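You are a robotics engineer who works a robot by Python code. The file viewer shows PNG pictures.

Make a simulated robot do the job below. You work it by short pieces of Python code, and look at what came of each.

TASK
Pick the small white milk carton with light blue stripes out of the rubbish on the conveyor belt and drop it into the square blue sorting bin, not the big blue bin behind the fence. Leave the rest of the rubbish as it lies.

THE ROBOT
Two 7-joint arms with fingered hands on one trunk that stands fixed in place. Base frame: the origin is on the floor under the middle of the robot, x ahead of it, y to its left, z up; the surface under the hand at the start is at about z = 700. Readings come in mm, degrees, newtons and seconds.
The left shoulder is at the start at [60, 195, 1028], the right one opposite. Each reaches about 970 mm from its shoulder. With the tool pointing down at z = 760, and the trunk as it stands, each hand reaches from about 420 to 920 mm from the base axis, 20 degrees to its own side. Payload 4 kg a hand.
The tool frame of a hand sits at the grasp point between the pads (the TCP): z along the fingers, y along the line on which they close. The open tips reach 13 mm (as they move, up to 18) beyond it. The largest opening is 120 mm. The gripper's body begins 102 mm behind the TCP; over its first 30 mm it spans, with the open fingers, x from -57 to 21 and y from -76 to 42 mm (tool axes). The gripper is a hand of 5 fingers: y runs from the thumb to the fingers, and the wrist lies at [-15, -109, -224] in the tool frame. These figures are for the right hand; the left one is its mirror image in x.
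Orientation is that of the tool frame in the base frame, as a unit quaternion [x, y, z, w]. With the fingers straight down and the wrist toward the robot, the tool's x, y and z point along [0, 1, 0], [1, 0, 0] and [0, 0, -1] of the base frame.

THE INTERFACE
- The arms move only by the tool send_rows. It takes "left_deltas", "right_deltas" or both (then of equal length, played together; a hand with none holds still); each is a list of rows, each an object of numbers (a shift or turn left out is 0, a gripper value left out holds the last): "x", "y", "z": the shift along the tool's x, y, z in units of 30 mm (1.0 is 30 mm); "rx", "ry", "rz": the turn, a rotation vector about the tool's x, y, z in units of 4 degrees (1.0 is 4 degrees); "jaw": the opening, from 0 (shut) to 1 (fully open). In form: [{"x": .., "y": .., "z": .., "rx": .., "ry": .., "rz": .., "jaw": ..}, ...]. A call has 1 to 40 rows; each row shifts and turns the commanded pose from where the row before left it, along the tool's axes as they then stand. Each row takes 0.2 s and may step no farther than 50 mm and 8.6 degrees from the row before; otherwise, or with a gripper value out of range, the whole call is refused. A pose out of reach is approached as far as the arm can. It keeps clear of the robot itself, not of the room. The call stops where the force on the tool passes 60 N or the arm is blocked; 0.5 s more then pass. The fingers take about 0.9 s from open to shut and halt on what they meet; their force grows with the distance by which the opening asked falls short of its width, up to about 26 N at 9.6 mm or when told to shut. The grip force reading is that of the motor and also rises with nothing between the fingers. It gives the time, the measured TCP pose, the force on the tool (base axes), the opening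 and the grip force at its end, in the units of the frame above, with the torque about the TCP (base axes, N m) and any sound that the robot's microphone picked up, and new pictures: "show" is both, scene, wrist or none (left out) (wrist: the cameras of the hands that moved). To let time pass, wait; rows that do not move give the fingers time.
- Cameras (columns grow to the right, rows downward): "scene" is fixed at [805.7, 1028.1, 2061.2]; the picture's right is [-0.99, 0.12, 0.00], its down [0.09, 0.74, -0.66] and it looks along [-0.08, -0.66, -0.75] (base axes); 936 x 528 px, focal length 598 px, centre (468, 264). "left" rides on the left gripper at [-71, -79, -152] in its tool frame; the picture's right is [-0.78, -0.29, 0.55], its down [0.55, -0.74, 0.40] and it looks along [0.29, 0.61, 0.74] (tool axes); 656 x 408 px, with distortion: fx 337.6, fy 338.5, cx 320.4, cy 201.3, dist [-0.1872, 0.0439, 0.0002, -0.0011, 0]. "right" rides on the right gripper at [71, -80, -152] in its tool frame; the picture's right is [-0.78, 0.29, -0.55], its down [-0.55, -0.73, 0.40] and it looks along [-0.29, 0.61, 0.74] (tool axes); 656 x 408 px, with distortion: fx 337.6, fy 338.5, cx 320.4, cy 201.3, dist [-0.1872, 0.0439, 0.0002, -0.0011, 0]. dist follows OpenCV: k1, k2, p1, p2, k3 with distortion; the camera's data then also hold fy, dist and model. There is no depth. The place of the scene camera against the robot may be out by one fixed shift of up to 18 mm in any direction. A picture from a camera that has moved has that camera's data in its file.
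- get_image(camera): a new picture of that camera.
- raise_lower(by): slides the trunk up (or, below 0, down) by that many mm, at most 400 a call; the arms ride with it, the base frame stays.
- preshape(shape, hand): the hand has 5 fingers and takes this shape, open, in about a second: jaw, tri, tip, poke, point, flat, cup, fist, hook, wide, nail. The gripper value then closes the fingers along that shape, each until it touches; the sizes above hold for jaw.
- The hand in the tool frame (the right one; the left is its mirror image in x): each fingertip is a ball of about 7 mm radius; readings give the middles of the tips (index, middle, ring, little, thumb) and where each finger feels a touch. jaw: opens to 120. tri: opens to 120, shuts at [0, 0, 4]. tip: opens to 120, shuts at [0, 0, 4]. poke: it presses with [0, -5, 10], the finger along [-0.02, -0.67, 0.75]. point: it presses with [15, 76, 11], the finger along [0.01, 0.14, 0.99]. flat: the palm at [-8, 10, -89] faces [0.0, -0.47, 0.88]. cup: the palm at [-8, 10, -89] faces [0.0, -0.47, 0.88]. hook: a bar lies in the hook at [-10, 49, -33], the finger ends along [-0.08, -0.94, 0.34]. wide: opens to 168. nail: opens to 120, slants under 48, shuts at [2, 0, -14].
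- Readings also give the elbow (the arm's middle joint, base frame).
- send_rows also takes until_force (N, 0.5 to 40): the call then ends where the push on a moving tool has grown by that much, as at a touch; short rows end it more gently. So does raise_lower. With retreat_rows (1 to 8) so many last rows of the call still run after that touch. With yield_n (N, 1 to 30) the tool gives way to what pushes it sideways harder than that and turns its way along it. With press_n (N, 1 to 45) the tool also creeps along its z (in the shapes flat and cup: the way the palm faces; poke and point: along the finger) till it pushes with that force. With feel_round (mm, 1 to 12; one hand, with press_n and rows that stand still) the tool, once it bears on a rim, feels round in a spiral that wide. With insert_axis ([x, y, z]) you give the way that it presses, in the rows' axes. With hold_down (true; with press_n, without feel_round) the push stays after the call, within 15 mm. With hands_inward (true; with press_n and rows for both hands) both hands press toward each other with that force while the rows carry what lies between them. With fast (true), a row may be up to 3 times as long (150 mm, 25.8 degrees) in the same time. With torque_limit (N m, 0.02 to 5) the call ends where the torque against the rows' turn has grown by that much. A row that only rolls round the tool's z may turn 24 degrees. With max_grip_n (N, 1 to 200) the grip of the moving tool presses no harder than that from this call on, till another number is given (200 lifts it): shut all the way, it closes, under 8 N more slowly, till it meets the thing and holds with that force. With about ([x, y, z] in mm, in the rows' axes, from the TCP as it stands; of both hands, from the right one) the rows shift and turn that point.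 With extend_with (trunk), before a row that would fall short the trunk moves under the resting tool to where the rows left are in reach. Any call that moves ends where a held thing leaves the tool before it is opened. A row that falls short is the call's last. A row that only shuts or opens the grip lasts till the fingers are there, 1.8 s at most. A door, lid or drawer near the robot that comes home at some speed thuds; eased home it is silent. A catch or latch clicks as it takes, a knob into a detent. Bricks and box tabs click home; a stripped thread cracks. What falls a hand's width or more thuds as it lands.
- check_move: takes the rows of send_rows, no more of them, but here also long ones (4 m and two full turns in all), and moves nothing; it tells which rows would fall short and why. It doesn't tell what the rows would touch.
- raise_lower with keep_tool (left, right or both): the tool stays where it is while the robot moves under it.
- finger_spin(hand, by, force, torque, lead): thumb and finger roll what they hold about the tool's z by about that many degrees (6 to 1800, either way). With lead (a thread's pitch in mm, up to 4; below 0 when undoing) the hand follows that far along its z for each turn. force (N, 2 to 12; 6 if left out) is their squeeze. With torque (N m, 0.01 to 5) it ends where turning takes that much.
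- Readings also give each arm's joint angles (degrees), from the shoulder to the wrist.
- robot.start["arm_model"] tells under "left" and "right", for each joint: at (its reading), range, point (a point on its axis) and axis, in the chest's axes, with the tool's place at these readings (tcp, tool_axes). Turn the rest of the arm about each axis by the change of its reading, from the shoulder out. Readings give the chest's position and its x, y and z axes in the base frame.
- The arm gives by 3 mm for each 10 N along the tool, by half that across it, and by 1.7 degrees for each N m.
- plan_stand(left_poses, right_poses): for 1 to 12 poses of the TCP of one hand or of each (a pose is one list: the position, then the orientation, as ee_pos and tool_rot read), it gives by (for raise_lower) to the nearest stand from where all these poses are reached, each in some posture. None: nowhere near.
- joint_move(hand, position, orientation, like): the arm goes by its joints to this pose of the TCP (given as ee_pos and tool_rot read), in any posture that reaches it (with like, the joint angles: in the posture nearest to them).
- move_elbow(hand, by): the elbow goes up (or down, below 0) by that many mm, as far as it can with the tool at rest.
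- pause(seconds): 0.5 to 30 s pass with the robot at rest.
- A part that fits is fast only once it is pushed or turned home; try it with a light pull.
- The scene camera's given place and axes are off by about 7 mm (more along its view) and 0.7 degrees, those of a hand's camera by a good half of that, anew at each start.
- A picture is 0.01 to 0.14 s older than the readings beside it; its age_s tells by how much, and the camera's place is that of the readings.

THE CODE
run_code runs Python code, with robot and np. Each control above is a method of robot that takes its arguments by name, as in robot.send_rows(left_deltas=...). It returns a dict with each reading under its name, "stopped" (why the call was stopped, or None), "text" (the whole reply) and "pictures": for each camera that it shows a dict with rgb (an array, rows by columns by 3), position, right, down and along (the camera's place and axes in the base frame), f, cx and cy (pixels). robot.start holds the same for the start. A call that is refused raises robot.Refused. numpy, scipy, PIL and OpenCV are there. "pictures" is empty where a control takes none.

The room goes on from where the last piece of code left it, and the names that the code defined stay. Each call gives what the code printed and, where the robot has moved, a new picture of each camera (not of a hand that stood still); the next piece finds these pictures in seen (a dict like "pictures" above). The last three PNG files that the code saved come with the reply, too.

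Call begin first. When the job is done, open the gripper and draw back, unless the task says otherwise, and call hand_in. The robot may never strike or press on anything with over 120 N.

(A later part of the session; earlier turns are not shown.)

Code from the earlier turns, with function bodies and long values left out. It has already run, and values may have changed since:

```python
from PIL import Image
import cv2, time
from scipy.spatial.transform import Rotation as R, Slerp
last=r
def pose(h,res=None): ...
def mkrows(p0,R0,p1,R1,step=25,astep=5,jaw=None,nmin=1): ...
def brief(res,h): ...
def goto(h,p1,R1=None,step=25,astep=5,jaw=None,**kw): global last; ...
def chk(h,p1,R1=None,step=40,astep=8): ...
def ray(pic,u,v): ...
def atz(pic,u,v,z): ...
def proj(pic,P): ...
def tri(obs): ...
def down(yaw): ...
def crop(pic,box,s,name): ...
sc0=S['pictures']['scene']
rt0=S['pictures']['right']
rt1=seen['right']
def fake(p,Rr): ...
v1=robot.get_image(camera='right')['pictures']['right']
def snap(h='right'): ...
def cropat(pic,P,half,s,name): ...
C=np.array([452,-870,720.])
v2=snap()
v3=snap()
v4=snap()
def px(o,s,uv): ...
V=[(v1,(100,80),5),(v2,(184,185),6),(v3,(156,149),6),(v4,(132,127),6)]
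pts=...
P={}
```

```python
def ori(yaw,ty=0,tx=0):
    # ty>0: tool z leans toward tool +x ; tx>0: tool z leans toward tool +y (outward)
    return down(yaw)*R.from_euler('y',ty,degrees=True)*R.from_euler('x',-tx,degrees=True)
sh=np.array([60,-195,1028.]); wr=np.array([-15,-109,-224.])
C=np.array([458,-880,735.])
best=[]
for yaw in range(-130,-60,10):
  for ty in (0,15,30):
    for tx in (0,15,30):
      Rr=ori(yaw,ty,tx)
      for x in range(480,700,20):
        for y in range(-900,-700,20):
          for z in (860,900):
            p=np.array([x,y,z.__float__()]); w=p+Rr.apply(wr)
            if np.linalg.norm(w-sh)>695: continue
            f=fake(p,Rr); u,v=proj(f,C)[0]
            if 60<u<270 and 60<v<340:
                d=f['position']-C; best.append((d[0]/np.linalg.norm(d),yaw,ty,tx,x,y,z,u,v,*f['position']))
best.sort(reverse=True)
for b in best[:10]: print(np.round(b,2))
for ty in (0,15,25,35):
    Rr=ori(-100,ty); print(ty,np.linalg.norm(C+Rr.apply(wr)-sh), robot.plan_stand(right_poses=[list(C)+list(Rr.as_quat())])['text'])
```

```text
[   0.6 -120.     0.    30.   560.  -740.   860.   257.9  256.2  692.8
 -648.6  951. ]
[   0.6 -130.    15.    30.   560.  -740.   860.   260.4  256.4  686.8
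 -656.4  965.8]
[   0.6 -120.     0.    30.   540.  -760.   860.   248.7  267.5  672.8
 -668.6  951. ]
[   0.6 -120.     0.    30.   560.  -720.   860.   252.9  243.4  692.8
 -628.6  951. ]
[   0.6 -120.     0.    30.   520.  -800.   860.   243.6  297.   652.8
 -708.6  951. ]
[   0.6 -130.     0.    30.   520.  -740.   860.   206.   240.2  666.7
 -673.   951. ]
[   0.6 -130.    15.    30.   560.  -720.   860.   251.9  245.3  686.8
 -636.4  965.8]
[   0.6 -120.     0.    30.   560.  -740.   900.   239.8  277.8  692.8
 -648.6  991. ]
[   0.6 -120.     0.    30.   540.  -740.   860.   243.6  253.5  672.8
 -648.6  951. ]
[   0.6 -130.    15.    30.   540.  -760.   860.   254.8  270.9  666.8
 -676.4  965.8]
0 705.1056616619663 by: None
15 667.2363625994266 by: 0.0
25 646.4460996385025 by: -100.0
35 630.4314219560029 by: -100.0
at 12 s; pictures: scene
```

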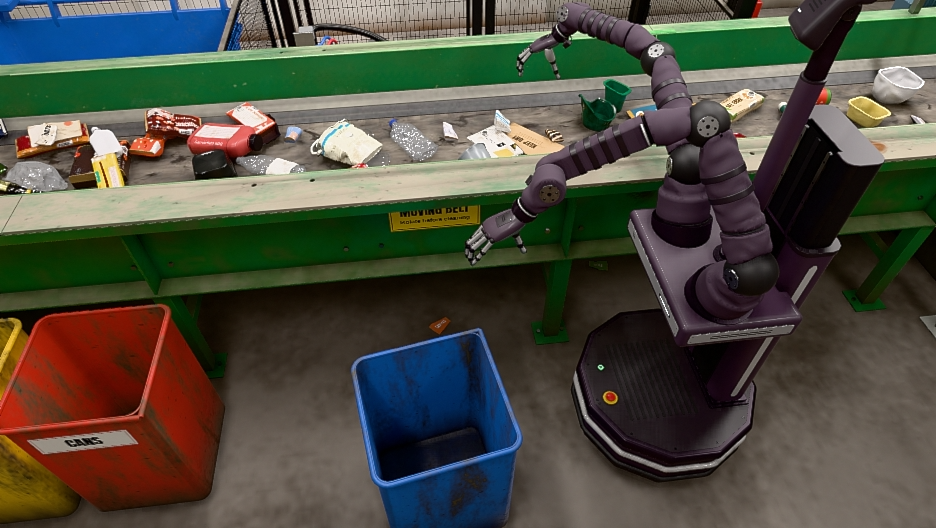

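```python
def xline(obs):
    A=[];b=[]
    for pic,u,v in obs:
        o,d=ray(pic,u,v); n=np.array([d[2],-d[1]]);n/=np.linalg.norm(n);A.append(n);b.append(n@o[1:])
    s=np.linalg.lstsq(np.array(A),np.array(b),rcond=None)[0]; return s,np.array(A)@s-b
print('near rail inner',xline([(rt0,0,160),(rt0,203,2),(rt1,0,325),(rt1,290,2)]))
print('near rail vs scene',xline([(rt1,0,325),(rt1,290,2),(sc0,400,166)]))
print('far wall top',xline([(v4,428,0),(v4,467,108),(v1,355,0),(v1,430,107),(rt1,493,5),(rt1,530,130)]))
print('belt far edge',xline([(v4,312,5),(v4,305,320),(v1,190,2),(v1,357,266),(rt1,425,335)]))
print('pot rim',tri([(rt0,403,42),(rt1,343,93)]), tri([(rt0,380,117),(rt1,335,158)]))
p,R0=pose('right')
chk('right',[520,-790,900],ori(-115,0,28))
```

```text
near rail inner (array([-455.7,  880. ]), array([-0.6,  0.5, -1.4,  1.5]))
near rail vs scene (array([-453.3,  870.7]), array([-1.5,  1.5,  0. ]))
far wall top (array([-1186. ,   886.9]), array([ 0.7, -0.9, -4.5, -0.3,  8.2, -3.1]))
belt far edge (array([-1008.3,   702.4]), array([ 2.5, -0.8, -1.9, -3.9,  4.2]))
pot rim (array([ 616.9, -621.9,  823.2]), [array([-2.4, -3.1]), array([2.1, 2.5])]) (array([ 602.4, -691.4,  703.5]), [array([0.6, 0.6]), array([-0.5, -0.5])])
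every row is in reach
right fingertips at the last pose, as now bent (base frame): [[501.0, -848.0, 927.0], [486.0, -841.0, 927.0], [471.0, -832.0, 932.0], [460.0, -819.0, 948.0], [547.0, -737.0, 867.0]]
at 12 s; pictures: scene
```

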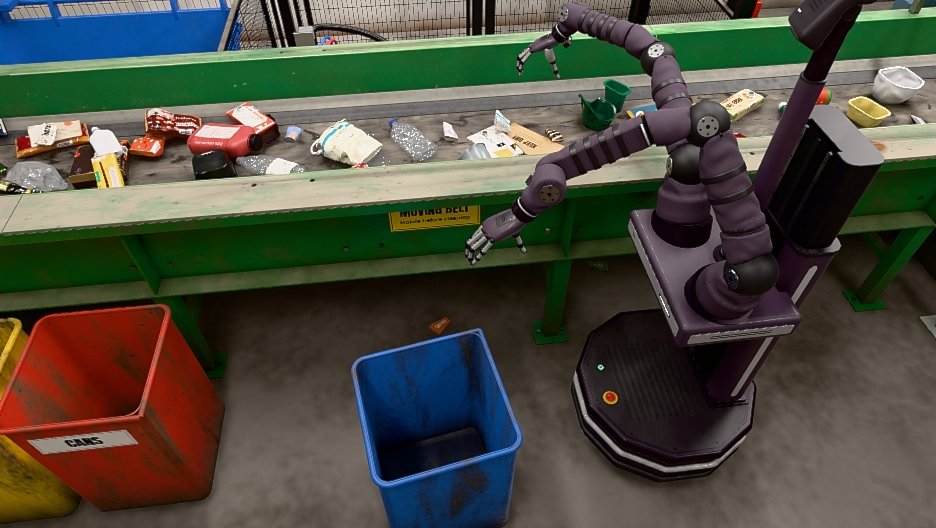

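```python
goto('right',[400,-810,930],ori(-60,0,10))
goto('right',[520,-790,900],ori(-115,0,28)); v5=snap(); o5=cropat(v5,C,60,8,'a.png')
```

```text
t 14.4 stopped None pos [400.9, -810.1, 929.6] rot [0.963, 0.257, 0.022, 0.084] F [0.0, -0.5, 1.0] w 119.6 gf 0.1 elbow [146.7, -407.0, 1297.3] J [45.6, 16.7, -17.2, 99.3, -92.1, 1.6, 87.4]
t 17.8 stopped None pos [521.3, -787.4, 900.7] rot [0.948, -0.21, -0.051, 0.234] F [-0.5, -0.7, -0.4] w 119.6 gf 0.1 elbow [302.5, -404.9, 1175.0] J [29.6, 47.3, -9.4, 67.3, -82.8, 72.1, 121.8]
a.png origin 175 249 scale 8
at 18 s; pictures: scene, right, a.png
```

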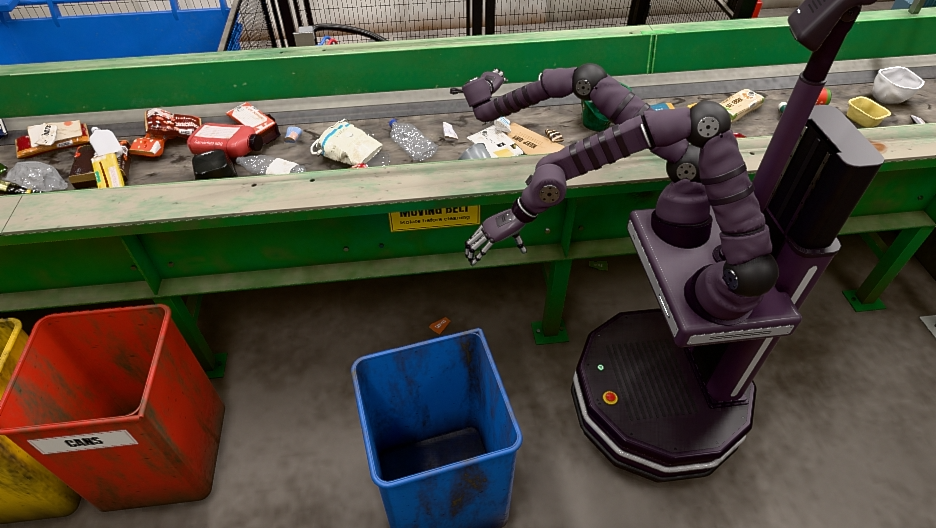

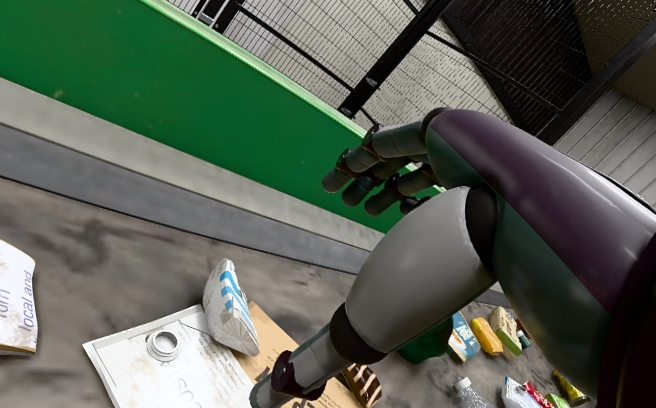

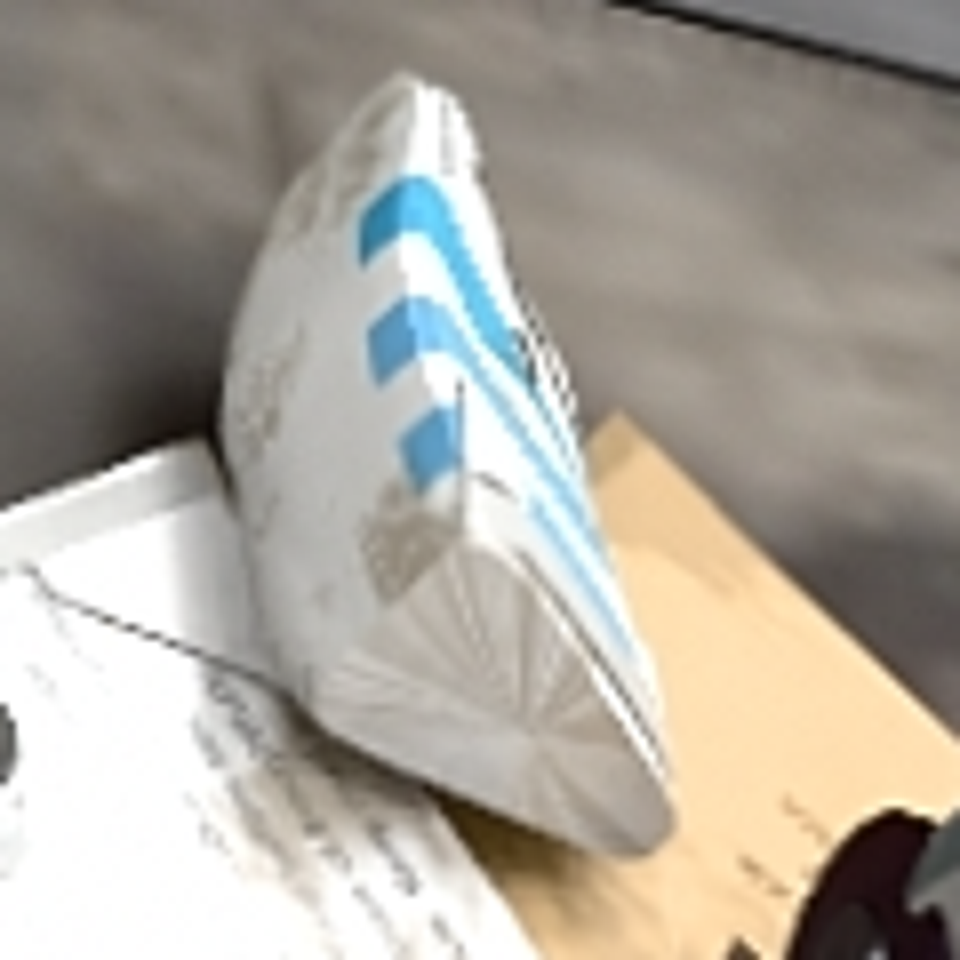

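```python
from scipy.optimize import least_squares
views=[v1,v2,v3,v4,v5]
V=[(v1,(100,80),5),(v2,(184,185),6),(v3,(156,149),6),(v4,(132,127),6),(v5,(175,249),8)]
ex={'A':(468,535),'B':(415,80),'D':(660,845),'E':(310,700),'cb':(617,410),'hole':(522,360),'s1top':(530,493)}
obs={}
for k,l in pts.items():
    l=list(l)+[ex.get(k)]
    obs[k]=[(i,*px(V[i][1],V[i][2],uv)) for i,uv in enumerate(l) if uv is not None]
obs['spout'].append((4,165.3,341.5))
obs['endc']=[(1,*px((184,185),6,(400,540))),(4,*px((175,249),8,(525,738)))]
obs['custcorner']=[(0,162.7,116.5),(4,82.5,344),(3,205,111)]
obs['crease']=[(1,*px((184,185),6,(260,260))),(4,*px((175,249),8,(28,568))),(2,*px((156,149),6,(370,215)))]
obs['cbfar']=[(0,232.5,378),(3,28,402)]
obs['lbl']=[(0,*px((100,80),5,(284,660))),(1,*px((184,185),6,(72,870))),(3,*px((132,127),6,(22,267)))]
def corr(pic,x):
    M=np.array([pic['right'],pic['down'],pic['along']]).T
    M2=M@R.from_rotvec(np.radians(x[:3])).as_matrix()
    d=dict(pic); d['right'],d['down'],d['along']=M2.T; d['position']=pic['position']+M@x[3:6]; return d
keys=list(obs)
P0=np.array([tri([(views[i],u,v) for i,u,v in obs[k]])[0] for k in keys])
def res(x):
    vs=[corr(v,x[:6]) for v in views]; Q=x[6:].reshape(-1,3); r=[]
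    for k,q in zip(keys,Q):
        w=0.3 if k in 'ABCDE' else 1
        for i,u,v in obs[k]: r+=list(w*(proj(vs[i],q)[0]-[u,v])/0.6)
    return np.r_[r,x[:3]/0.4,x[3:6]/3]
s=least_squares(res,np.r_[np.zeros(6),P0.ravel()],loss='soft_l1')
xc=s.x[:6]; print(np.round(xc,2).tolist(), np.sqrt(np.mean(s.fun**2)))
cv=[corr(v,xc) for v in views]
for k in keys:
    P[k],e=tri([(cv[i],u,v) for i,u,v in obs[k]]); print(k,P[k],np.abs(e).max())
sil=[[(527,450),(555,420),(597,398),(700,370),(740,358),(805,352),(828,372),(810,602),(790,606),(730,598),(650,622),(585,657),(570,635)],
[(305,408),(425,275),(540,205),(635,160),(668,155),(680,180),(694,452),(640,482),(595,522),(462,684),(440,678),(315,470)],
[(318,318),(350,285),(410,262),(550,250),(640,230),(745,228),(775,258),(710,582),(690,586),(600,574),(500,590),(360,632),(345,610)],
[(270,535),(325,390),(410,260),(470,215),(520,225),(610,272),(745,322),(800,350),(840,400),(648,706),(620,700),(400,580)],
[(405,70),(450,92),(480,150),(505,260),(580,420),(660,700),(678,820),(650,857),(610,857),(420,785),(305,715),(250,580),(220,400),(240,290),(290,185)]]
g=np.mgrid[400:520:1.5,-950:-810:1.5,700:785:1.5].reshape(3,-1).T
ok=np.ones(len(g),bool)
for c,(v,o,sc),pl in zip(cv,V,sil):
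    m=np.zeros((1300,1300),np.uint8); cv2.fillPoly(m,[np.array(pl,np.int32)],1); m=cv2.dilate(m,np.ones((9,9),np.uint8))
    uv=((proj(c,g)-o+.5)*sc-.5).round().astype(int).clip(0,1299); ok&=m[uv[:,1],uv[:,0]]>0
H=g[ok]; print(H.min(0),H.max(0),H.mean(0))
def scat(Q,ax,ay,rng,name=None):
    (x0,x1),(y0,y1)=rng; k=4; im=np.full((int((y1-y0)*k),int((x1-x0)*k),3),255,np.uint8)
    az=3-ax-ay
    for t in range(int(np.ceil(x0/20)*20),x1,20): cv2.line(im,(int((t-x0)*k),0),(int((t-x0)*k),2000),(200,200,200)); cv2.putText(im,str(t),(int((t-x0)*k),12),0,.4,(0,0,0))
    for t in range(int(np.ceil(y0/20)*20),y1,20): cv2.line(im,(0,int((y1-t)*k)),(2000,int((y1-t)*k)),(200,200,200)); cv2.putText(im,str(t),(0,int((y1-t)*k)),0,.4,(0,0,0))
    lo,hi=Q[:,az].min(),Q[:,az].max()
    for q in Q[np.argsort(Q[:,az])]:
        c=int(255*(q[az]-lo)/(hi-lo)); cv2.circle(im,(int((q[ax]-x0)*k),int((y1-q[ay])*k)),3,(c,60,255-c),-1)
    return im
Image.fromarray(np.hstack([scat(H,0,1,((390,530),(-950,-810))),scat(H,0,2,((390,530),(670,810))),scat(H,1,2,((-950,-810),(670,810)))])).save('a.png')
```

```text
[-0.51, 0.61, 0.1, -2.52, -0.76, 7.02] 2.664408135341064
A [ 480.5 -857.   762. ] 2.6
B [ 470.1 -929.   758. ] 1.6
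C [ 418.7 -915.   710.8] 0.7
D [ 430.4 -837.6  720.8] 0.5
E [ 485.4 -848.2  733.5] 1.1
logo [ 449.1 -909.6  741.5] 0.4
hole [ 449.9 -896.9  741.9] 0.3
spout [ 527.6 -846.4  721.3] 0.6
cb [ 405.3 -919.8  704. ] 0.9
s1top [ 470.8 -866.5  765.1] 6.7
s1bot [ 439.1 -857.4  736.8] 0.4
s3bot [ 429.5 -882.2  722.9] 0.9
s2top [ 479.3 -885.7  760.4] 1.1
Ytip [ 431.1 -816.1  708.5] 0.6
endc [ 457.4 -844.   734.6] 0.5
custcorner [ 594.1 -845.   705.7] 0.3
crease [ 510.2 -873.9  714.9] 0.4
cbfar [ 241.6 -743.7  705.8] 1.3
lbl [ 464.3 -773.3  715.7] 11.0
[ 418.  -939.5  700. ] [ 487. -836.  778.] [ 458.5 -885.4  729.3]
at 18 s; pictures: a.png
```

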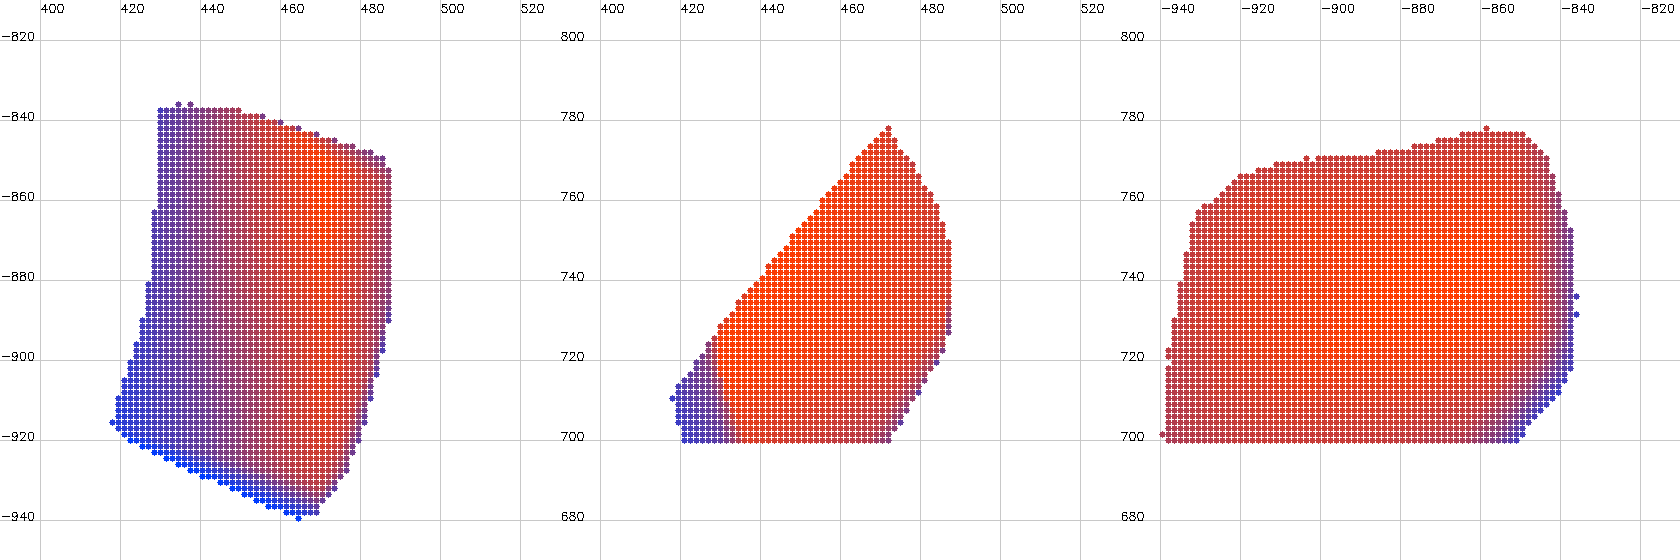

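```python
obs.pop('lbl'); obs['s1top']=obs['s1top'][:4]; keys=list(obs)
P0=np.array([P[k] for k in keys])
s=least_squares(res,np.r_[np.zeros(6),P0.ravel()],loss='soft_l1')
xc=s.x[:6]; print(np.round(xc,2).tolist(), np.sqrt(np.mean(s.fun**2)))
cv=[corr(v,xc) for v in views]
for k in keys:
    P[k],e=tri([(cv[i],u,v) for i,u,v in obs[k]]); print(k,P[k],np.abs(e).max())
p,Rr=pose('right')
tips=p+Rr.apply(np.array(last['right_fingertips']))
im2=cv2.resize(v5['rgb'][120:408,200:488],None,fx=4,fy=4,interpolation=cv2.INTER_CUBIC)
for pic,col in((v5,(255,0,0)),(cv[4],(255,255,0))):
    for t,(u,v) in zip(tips,proj(pic,tips)):
        cv2.circle(im2,(int((u-200+.5)*4),int((v-120+.5)*4)),int(4*7*337/np.linalg.norm(t-pic['position'])),col,1)
Image.fromarray(im2).save('a.png')
G=np.array([460,-885,738.])
for ty,tx in((20,0),(25,0),(30,0),(35,0),(40,0),(30,8)):
    Rg=ori(-100,ty,tx); pre=G-Rg.apply([0,0,90])
    rows=mkrows(p,Rr,pre,Rg,40,8)+mkrows(pre,Rg,G,Rg,30)
    print(ty,tx,robot.check_move(right_deltas=rows)['text'])
```

```text
[-0.43, 0.55, 0.12, -1.77, -0.31, 8.17] 0.6117014802826574
A [ 480.2 -857.3  762.7] 2.9
B [ 469.8 -929.   758.7] 1.6
C [ 418.8 -915.3  711.3] 0.6
D [ 430.3 -838.   721.6] 0.5
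E [ 485.1 -848.4  734.4] 1.1
logo [ 449.1 -909.9  742. ] 0.4
hole [ 449.7 -897.   742.7] 0.4
spout [ 527.1 -846.6  722.2] 0.6
cb [ 405.4 -919.9  704.9] 0.9
s1top [ 471.4 -869.2  764.7] 0.9
s1bot [ 439.1 -857.9  737.3] 0.4
s3bot [ 429.6 -882.5  723.4] 0.8
s2top [ 479.1 -886.   760.9] 1.0
Ytip [ 431.1 -816.7  709.1] 0.6
endc [ 457.3 -844.1  735.9] 0.4
custcorner [ 593.4 -845.1  706.8] 0.5
crease [ 509.8 -873.9  715.9] 0.3
cbfar [ 242.1 -744.7  705.8] 1.1
20 0 every row is in reach
right fingertips at the last pose, as now bent (base frame): [[455.0, -954.0, 736.0], [439.0, -952.0, 730.0], [422.0, -950.0, 729.0], [402.0, -947.0, 741.0], [472.0, -821.0, 737.0]]
25 0 every row is in reach
right fingertips at the last pose, as now bent (base frame): [[455.0, -954.0, 737.0], [440.0, -952.0, 729.0], [423.0, -949.0, 727.0], [402.0, -947.0, 737.0], [472.0, -821.0, 737.0]]
30 0 every row is in reach
right fingertips at the last pose, as now bent (base frame): [[455.0, -954.0, 737.0], [441.0, -952.0, 729.0], [424.0, -950.0, 725.0], [402.0, -947.0, 733.0], [472.0, -821.0, 737.0]]
35 0 every row is in reach
right fingertips at the last pose, as now bent (base frame): [[455.0, -954.0, 738.0], [442.0, -952.0, 728.0], [425.0, -950.0, 723.0], [403.0, -947.0, 729.0], [473.0, -821.0, 737.0]]
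40 0 every row is in reach
right fingertips at the last pose, as now bent (base frame): [[455.0, -954.0, 739.0], [443.0, -952.0, 728.0], [427.0, -950.0, 721.0], [404.0, -947.0, 725.0], [473.0, -821.0, 737.0]]
30 8 every row is in reach
right fingertips at the last pose, as now bent (base frame): [[451.0, -953.0, 745.0], [436.0, -951.0, 737.0], [419.0, -948.0, 733.0], [398.0, -943.0, 741.0], [477.0, -823.0, 729.0]]
at 18 s; pictures: scene, a.png
```

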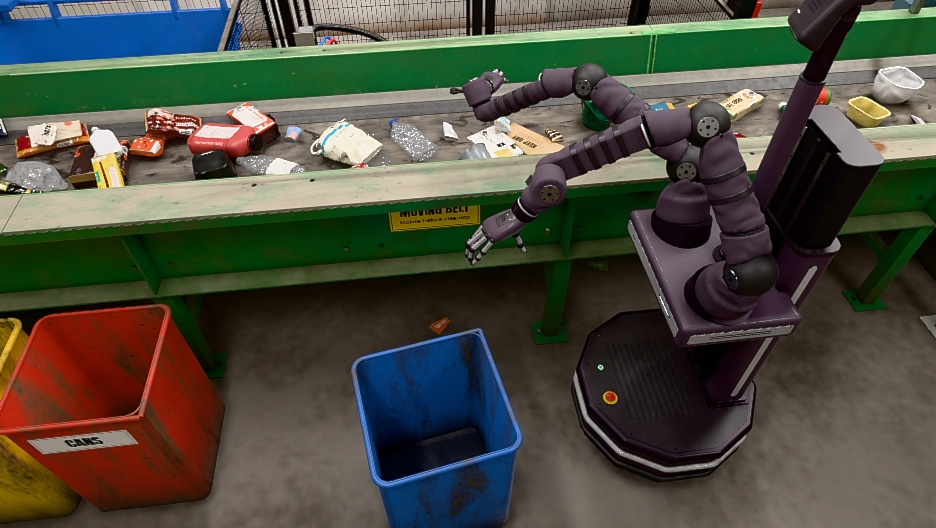

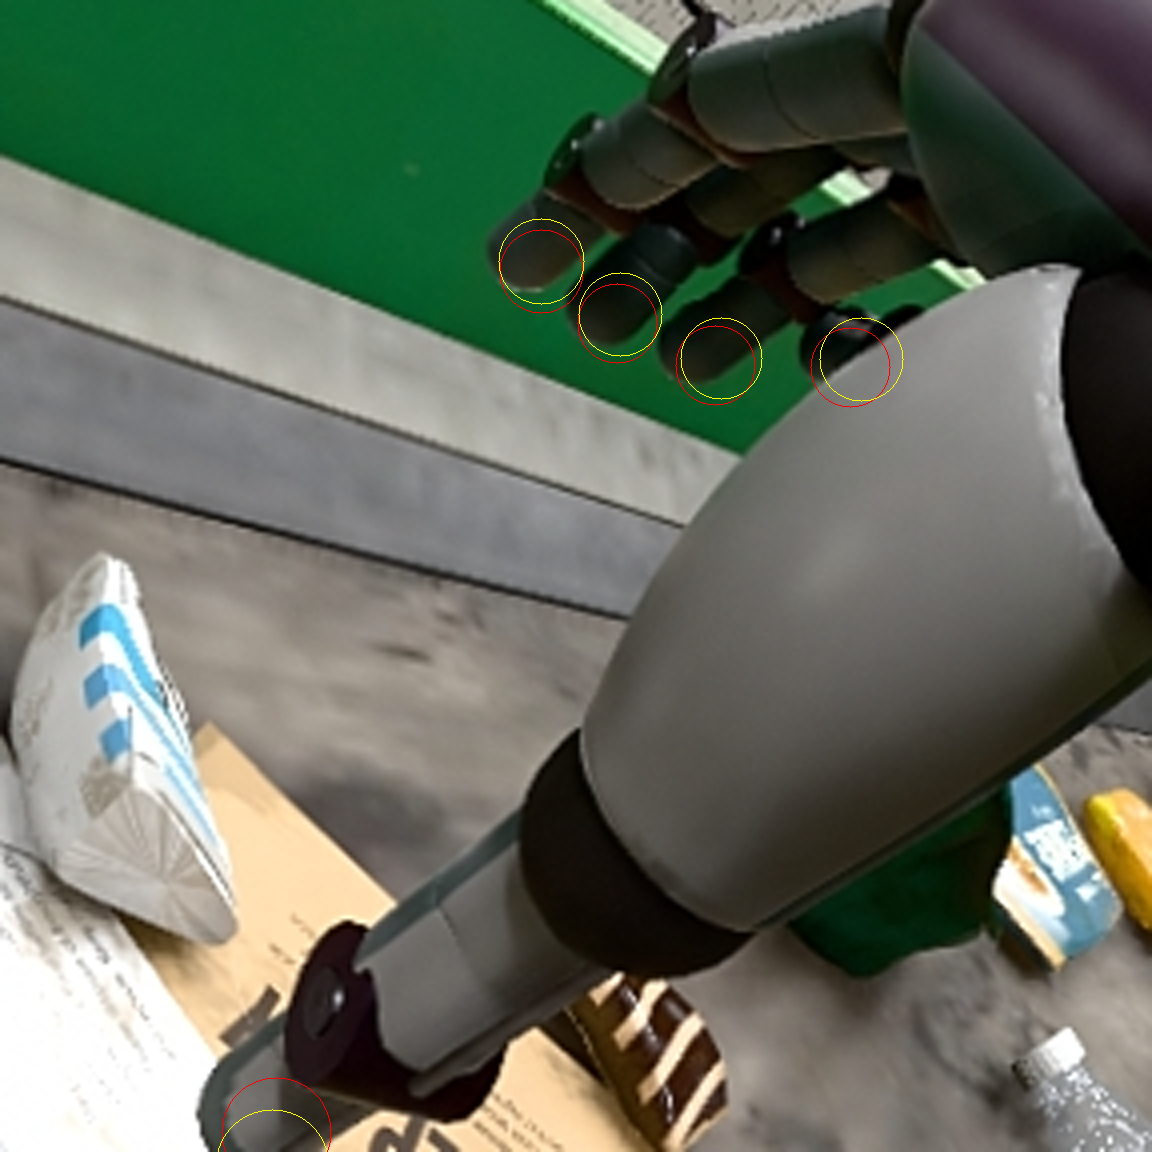

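```python
chk('left',[430,480,950],down(35))
goto('left',[430,480,950],down(35))
lf1=snap('left')
last=robot.preshape(shape='tri',hand='right'); print(last['right_fingertips'])
Rg=ori(-100,32,0); G=np.array([459,-885,739.])
goto('right',[450,-850,880],ori(-103,22,8))
goto('right',G-Rg.apply([0,0,90]),Rg,step=15)
v6=snap(); c6=corr(v6,xc)
def overlay(pic,name,extra=None,box=(160,100,448,408),s=4):
    x0,y0,x1,y1=box
    im2=cv2.resize(pic['rgb'][y0:y1,x0:x1],None,fx=s,fy=s,interpolation=cv2.INTER_CUBIC)
    for k in ('A','B','C','D','E','logo','endc','spout','cb','hole'):
        u,v=proj(pic,P[k])[0]; q=(int((u-x0+.5)*s),int((v-y0+.5)*s)); cv2.circle(im2,q,4,(255,0,0),-1); cv2.putText(im2,k,q,0,.6,(255,0,0))
    if extra is not None:
        for t,(u,v) in zip(extra,proj(pic,extra)):
            cv2.circle(im2,(int((u-x0+.5)*s),int((v-y0+.5)*s)),int(s*7*337/np.linalg.norm(t-pic['position'])),(0,255,0),1)
    Image.fromarray(im2).save(name)
overlay(c6,'a.png',G+Rg.apply([[6,47,5],[-11,47,5],[0,-47,3]]))
```

```text
every row is in reach
left fingertips at the last pose, as now bent (base frame): [[487.0, 514.0, 944.0], [478.0, 528.0, 944.0], [469.0, 542.0, 949.0], [461.0, 555.0, 967.0], [374.0, 442.0, 947.0]]
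t 23.4 stopped None pos [429.4, 480.0, 948.5] rot [0.462, 0.887, 0.0, 0.0] F [0.4, -0.2, 0.8] w 119.7 gf 0.0 elbow [128.6, 206.3, 1373.5] J [-73.2, 22.1, -107.1, 125.4, 9.4, 13.1, -4.6]
[[8.9, 67.1, 5.3], [-9.2, 66.9, 4.8], [-24.5, -10.0, -62.3], [-38.4, -12.0, -67.0], [0.5, -67.5, 1.8]]
t 26.5 stopped None pos [448.0, -851.2, 880.8] rot [0.971, -0.124, 0.182, 0.091] F [0.8, 0.3, 0.9] w 120.2 gf 0.0 elbow [189.8, -439.9, 1247.5] J [47.1, 29.2, -11.5, 89.9, -97.8, 22.7, 141.3]
t 28.3 stopped None pos [412.4, -876.8, 815.6] rot [0.958, -0.085, 0.273, 0.025] F [-0.4, -0.6, 0.7] w 120.2 gf 0.1 elbow [104.4, -508.6, 1190.3] J [82.2, 36.9, 18.9, 85.4, -135.3, 10.8, 163.7]
at 28 s; pictures: scene, right, left, a.png
```

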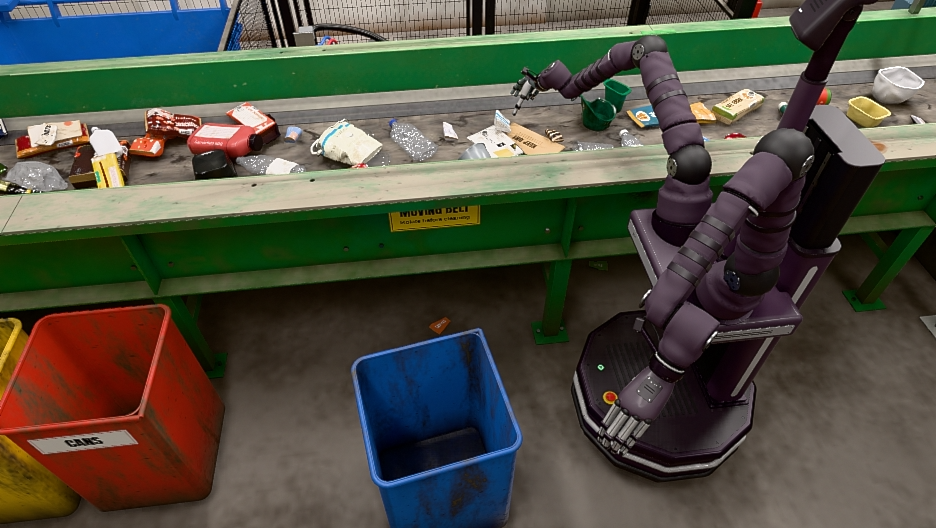

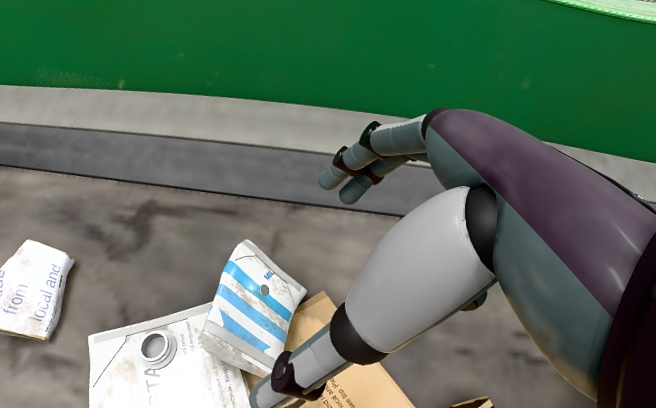

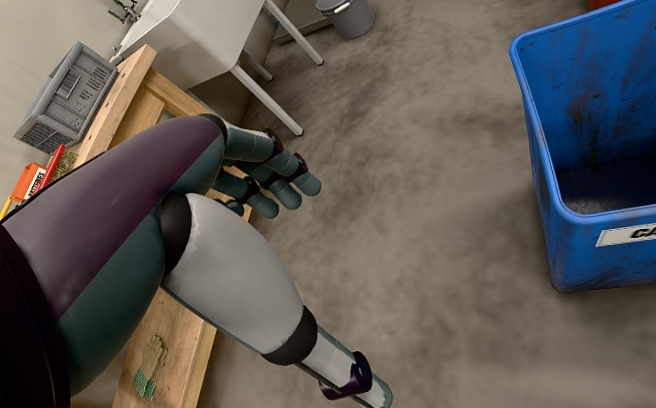

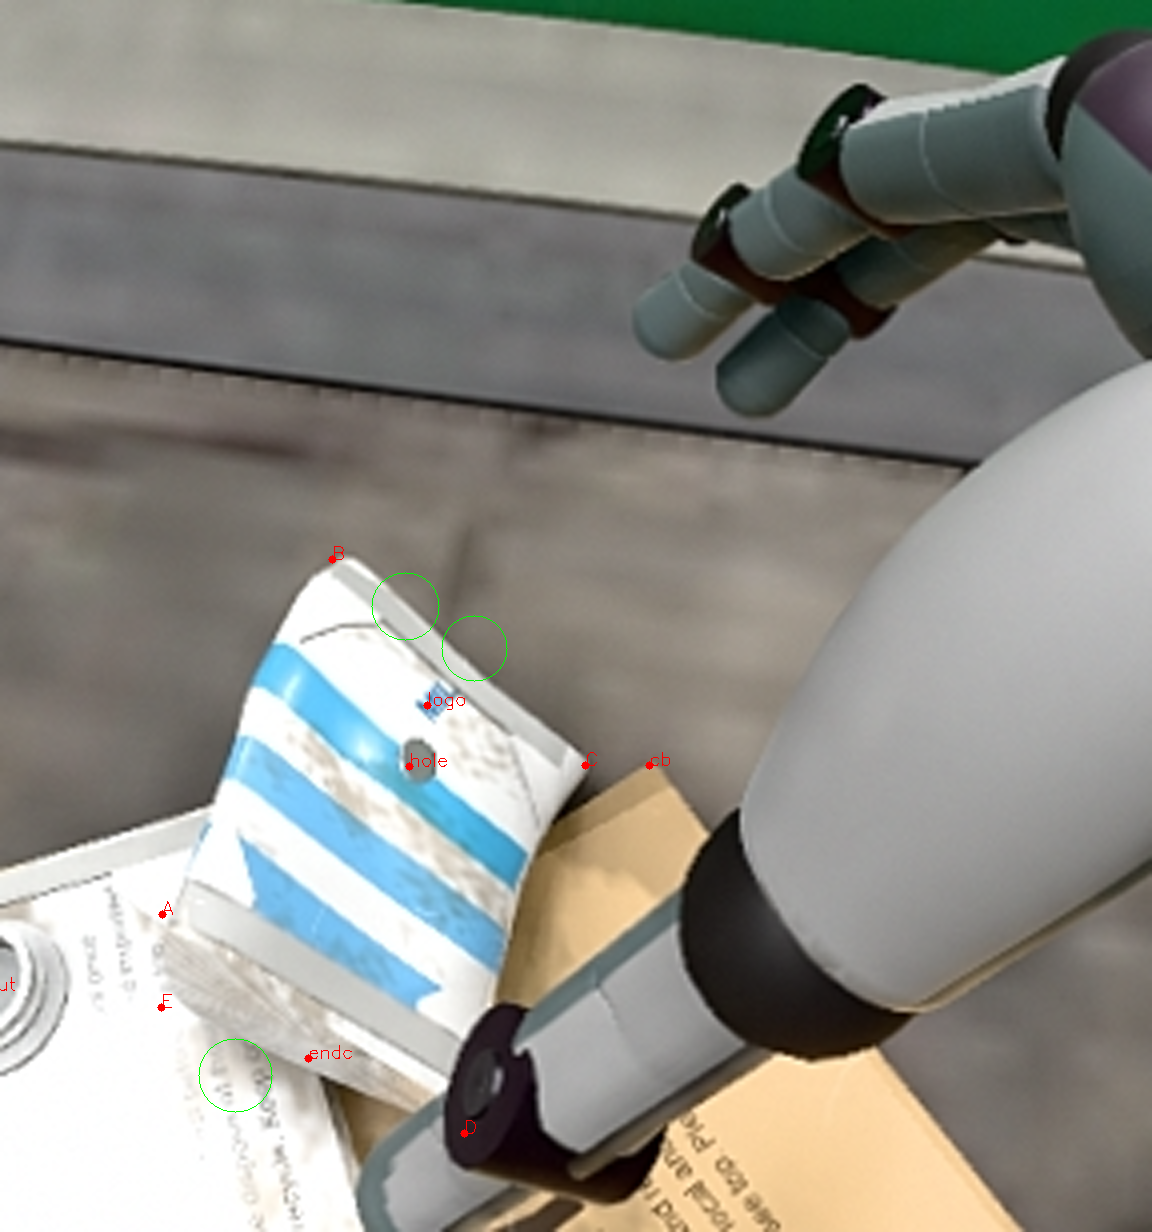

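```python
G=np.array([457.5,-885,739.]); Rg=ori(-100,32,0)
for k in ('A','B','C','D','E','endc','logo','spout','cb'): print(k,Rg.inv().apply(P[k]-G))
chk('right',G,Rg,step=10)
goto('right',G-Rg.apply([0,0,30]),Rg,step=8,until_force=3)
v7=snap(); c7=corr(v7,xc)
p,Rr=pose('right')
overlay(c7,'a.png',p+Rr.apply(np.array(last['right_fingertips'])[[0,1,4]]))
```

```text
A [ 27.4 -31.2 -10.8]
B [27.2 41.2 -6.2]
C [-42.5  36.5   6. ]
D [-38.8 -41.6  -3.8]
E [ 15.2 -40.8  14.9]
endc [ -7.8 -40.3  -1.2]
logo [-1.8 26.  -4.6]
spout [ 43.6 -49.9  47. ]
cb [-56.4  43.4   4.9]
every row is in reach
right fingertips at the last pose, as now bent (base frame): [[458.0, -953.0, 739.0], [443.0, -951.0, 729.0], [406.0, -866.0, 782.0], [392.0, -863.0, 781.0], [471.0, -820.0, 738.0]]
t 31.3 stopped None pos [444.5, -883.3, 763.4] rot [0.957, -0.085, 0.276, 0.024] F [-0.1, 0.4, -0.4] w 120.2 gf 0.0 elbow [105.0, -529.9, 1132.3] J [84.2, 47.6, 28.7, 79.2, -131.6, 18.1, 153.4]
at 31 s; pictures: scene, right, a.png
```

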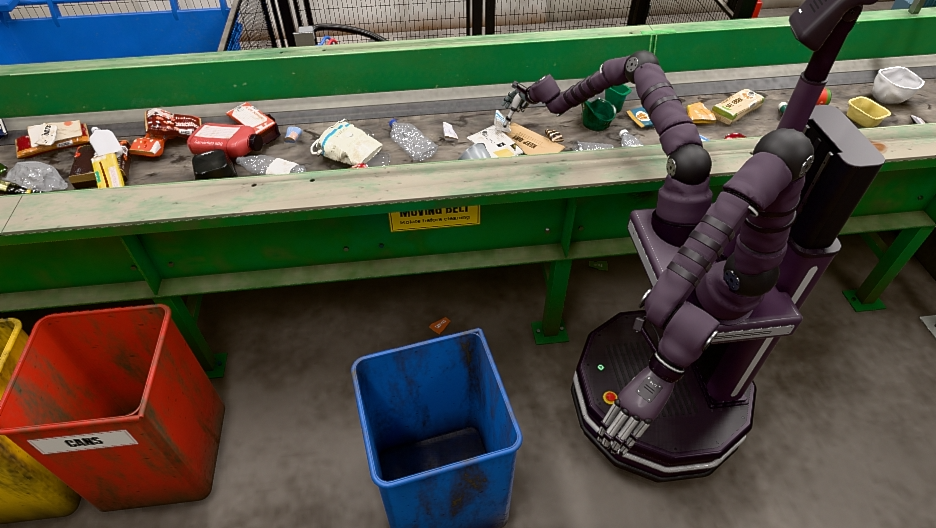

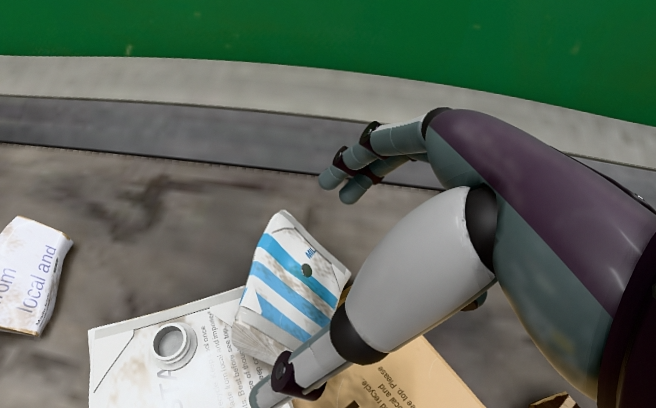

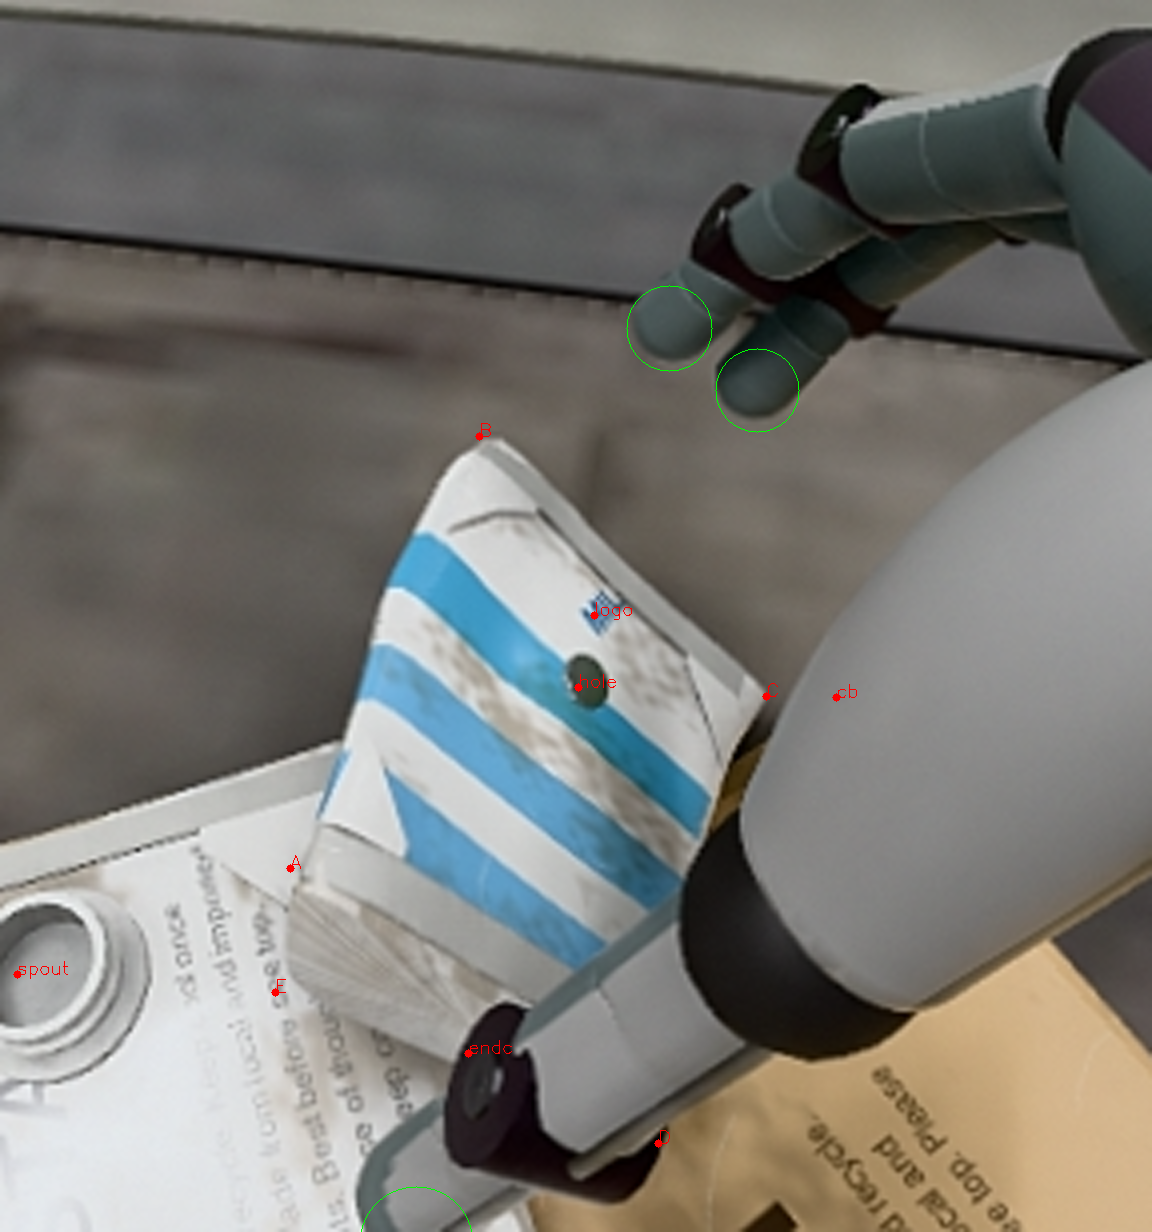

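```python
G2=G+Rg.apply([0,-0.5,2.0]); print(G2)
goto('right',G2,Rg,step=6,until_force=3)
last=robot.send_rows(right_deltas=[{'jaw':0.82},{'jaw':0.82}]); brief(last,'right'); print(last['text'])
v8=snap(); c8=corr(v8,xc)
p,Rr=pose('right')
for k in ('A','B','C','D','E','endc','logo'): print(k,Rr.inv().apply(P[k]-p))
overlay(c8,'a.png',p+Rr.apply(np.array(last['right_fingertips'])[[0,1,4]]))
```

```text
[ 458.6 -884.7  737.3]
t 32.9 stopped None pos [456.5, -886.4, 738.0] rot [0.958, -0.08, 0.275, 0.022] F [0.3, 0.0, -0.9] w 120.2 gf 0.1 elbow [110.7, -536.6, 1103.0] J [84.0, 52.9, 31.5, 75.2, -131.4, 19.8, 149.4]
t 34.4 stopped None pos [456.3, -886.6, 737.8] rot [0.958, -0.081, 0.275, 0.023] F [-0.1, -0.4, -0.1] w 97.9 gf 0.0 elbow [110.8, -538.5, 1100.8] J [84.0, 52.9, 31.5, 75.1, -131.4, 19.9, 149.4]
clock: 34.4
left_ee_pos: [429.4, 479.5, 948.6]
left_tool_rot: [0.462, 0.887, 0.0, 0.0]
left_force: [-1.0, 0.3, 0.2]
left_mean force: [0.02, -0.08, -0.07]
left_moment: [0.01, 0.01, -0.01]
left_grip_width: 119.7
left_grasp_force: 0.2
left_shape: jaw
left_fingertips: [[-6.0, 66.7, 5.0], [11.2, 67.1, 4.7], [27.6, 68.0, 0.1], [43.3, 69.3, -18.2], [-0.1, -66.5, 1.3]]
left_joint angles: [-72.5, 22.0, -106.4, 125.4, 9.3, 12.8, -4.4]
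left_elbow: [131.7, 210.0, 1376.9]
right_ee_pos: [456.3, -886.6, 737.8]
right_tool_rot: [0.958, -0.081, 0.275, 0.023]
right_force: [-0.1, -0.4, -0.1]
right_mean force: [0.11, -0.01, -0.12]
right_moment: [0.02, 0.0, 0.01]
right_grip_width: 97.9
right_grasp_force: 0.0
right_shape: tri
right_fingertips: [[8.9, 55.8, 5.7], [-9.8, 56.6, 5.2], [-23.6, -11.1, -66.4], [-37.2, -10.4, -72.6], [-0.8, -56.4, 3.7]]
right_joint angles: [84.0, 52.9, 31.5, 75.1, -131.4, 19.9, 149.4]
right_elbow: [110.8, -538.5, 1100.8]
right joints allow a turn about the tool's z of: [60.0, -20.0]
trunk travel left (down, up): [-450.0, 140.0]
chest position: [1.6, -1.3, 1028.8]
chest axes: [[1.0, 0.0, -0.001], [0.0, 1.0, 0.0012], [0.001, -0.0012, 1.0]]
A [ 29.  -32.9 -11.2]
B [28.4 39.5 -6.9]
C [-41.3  34.6   5.4]
D [-37.2 -43.6  -4.2]
E [ 16.8 -42.5  14.6]
endc [ -6.2 -42.1  -1.6]
logo [-0.5 24.2 -5.2]
at 34 s; pictures: scene, right, a.png
```

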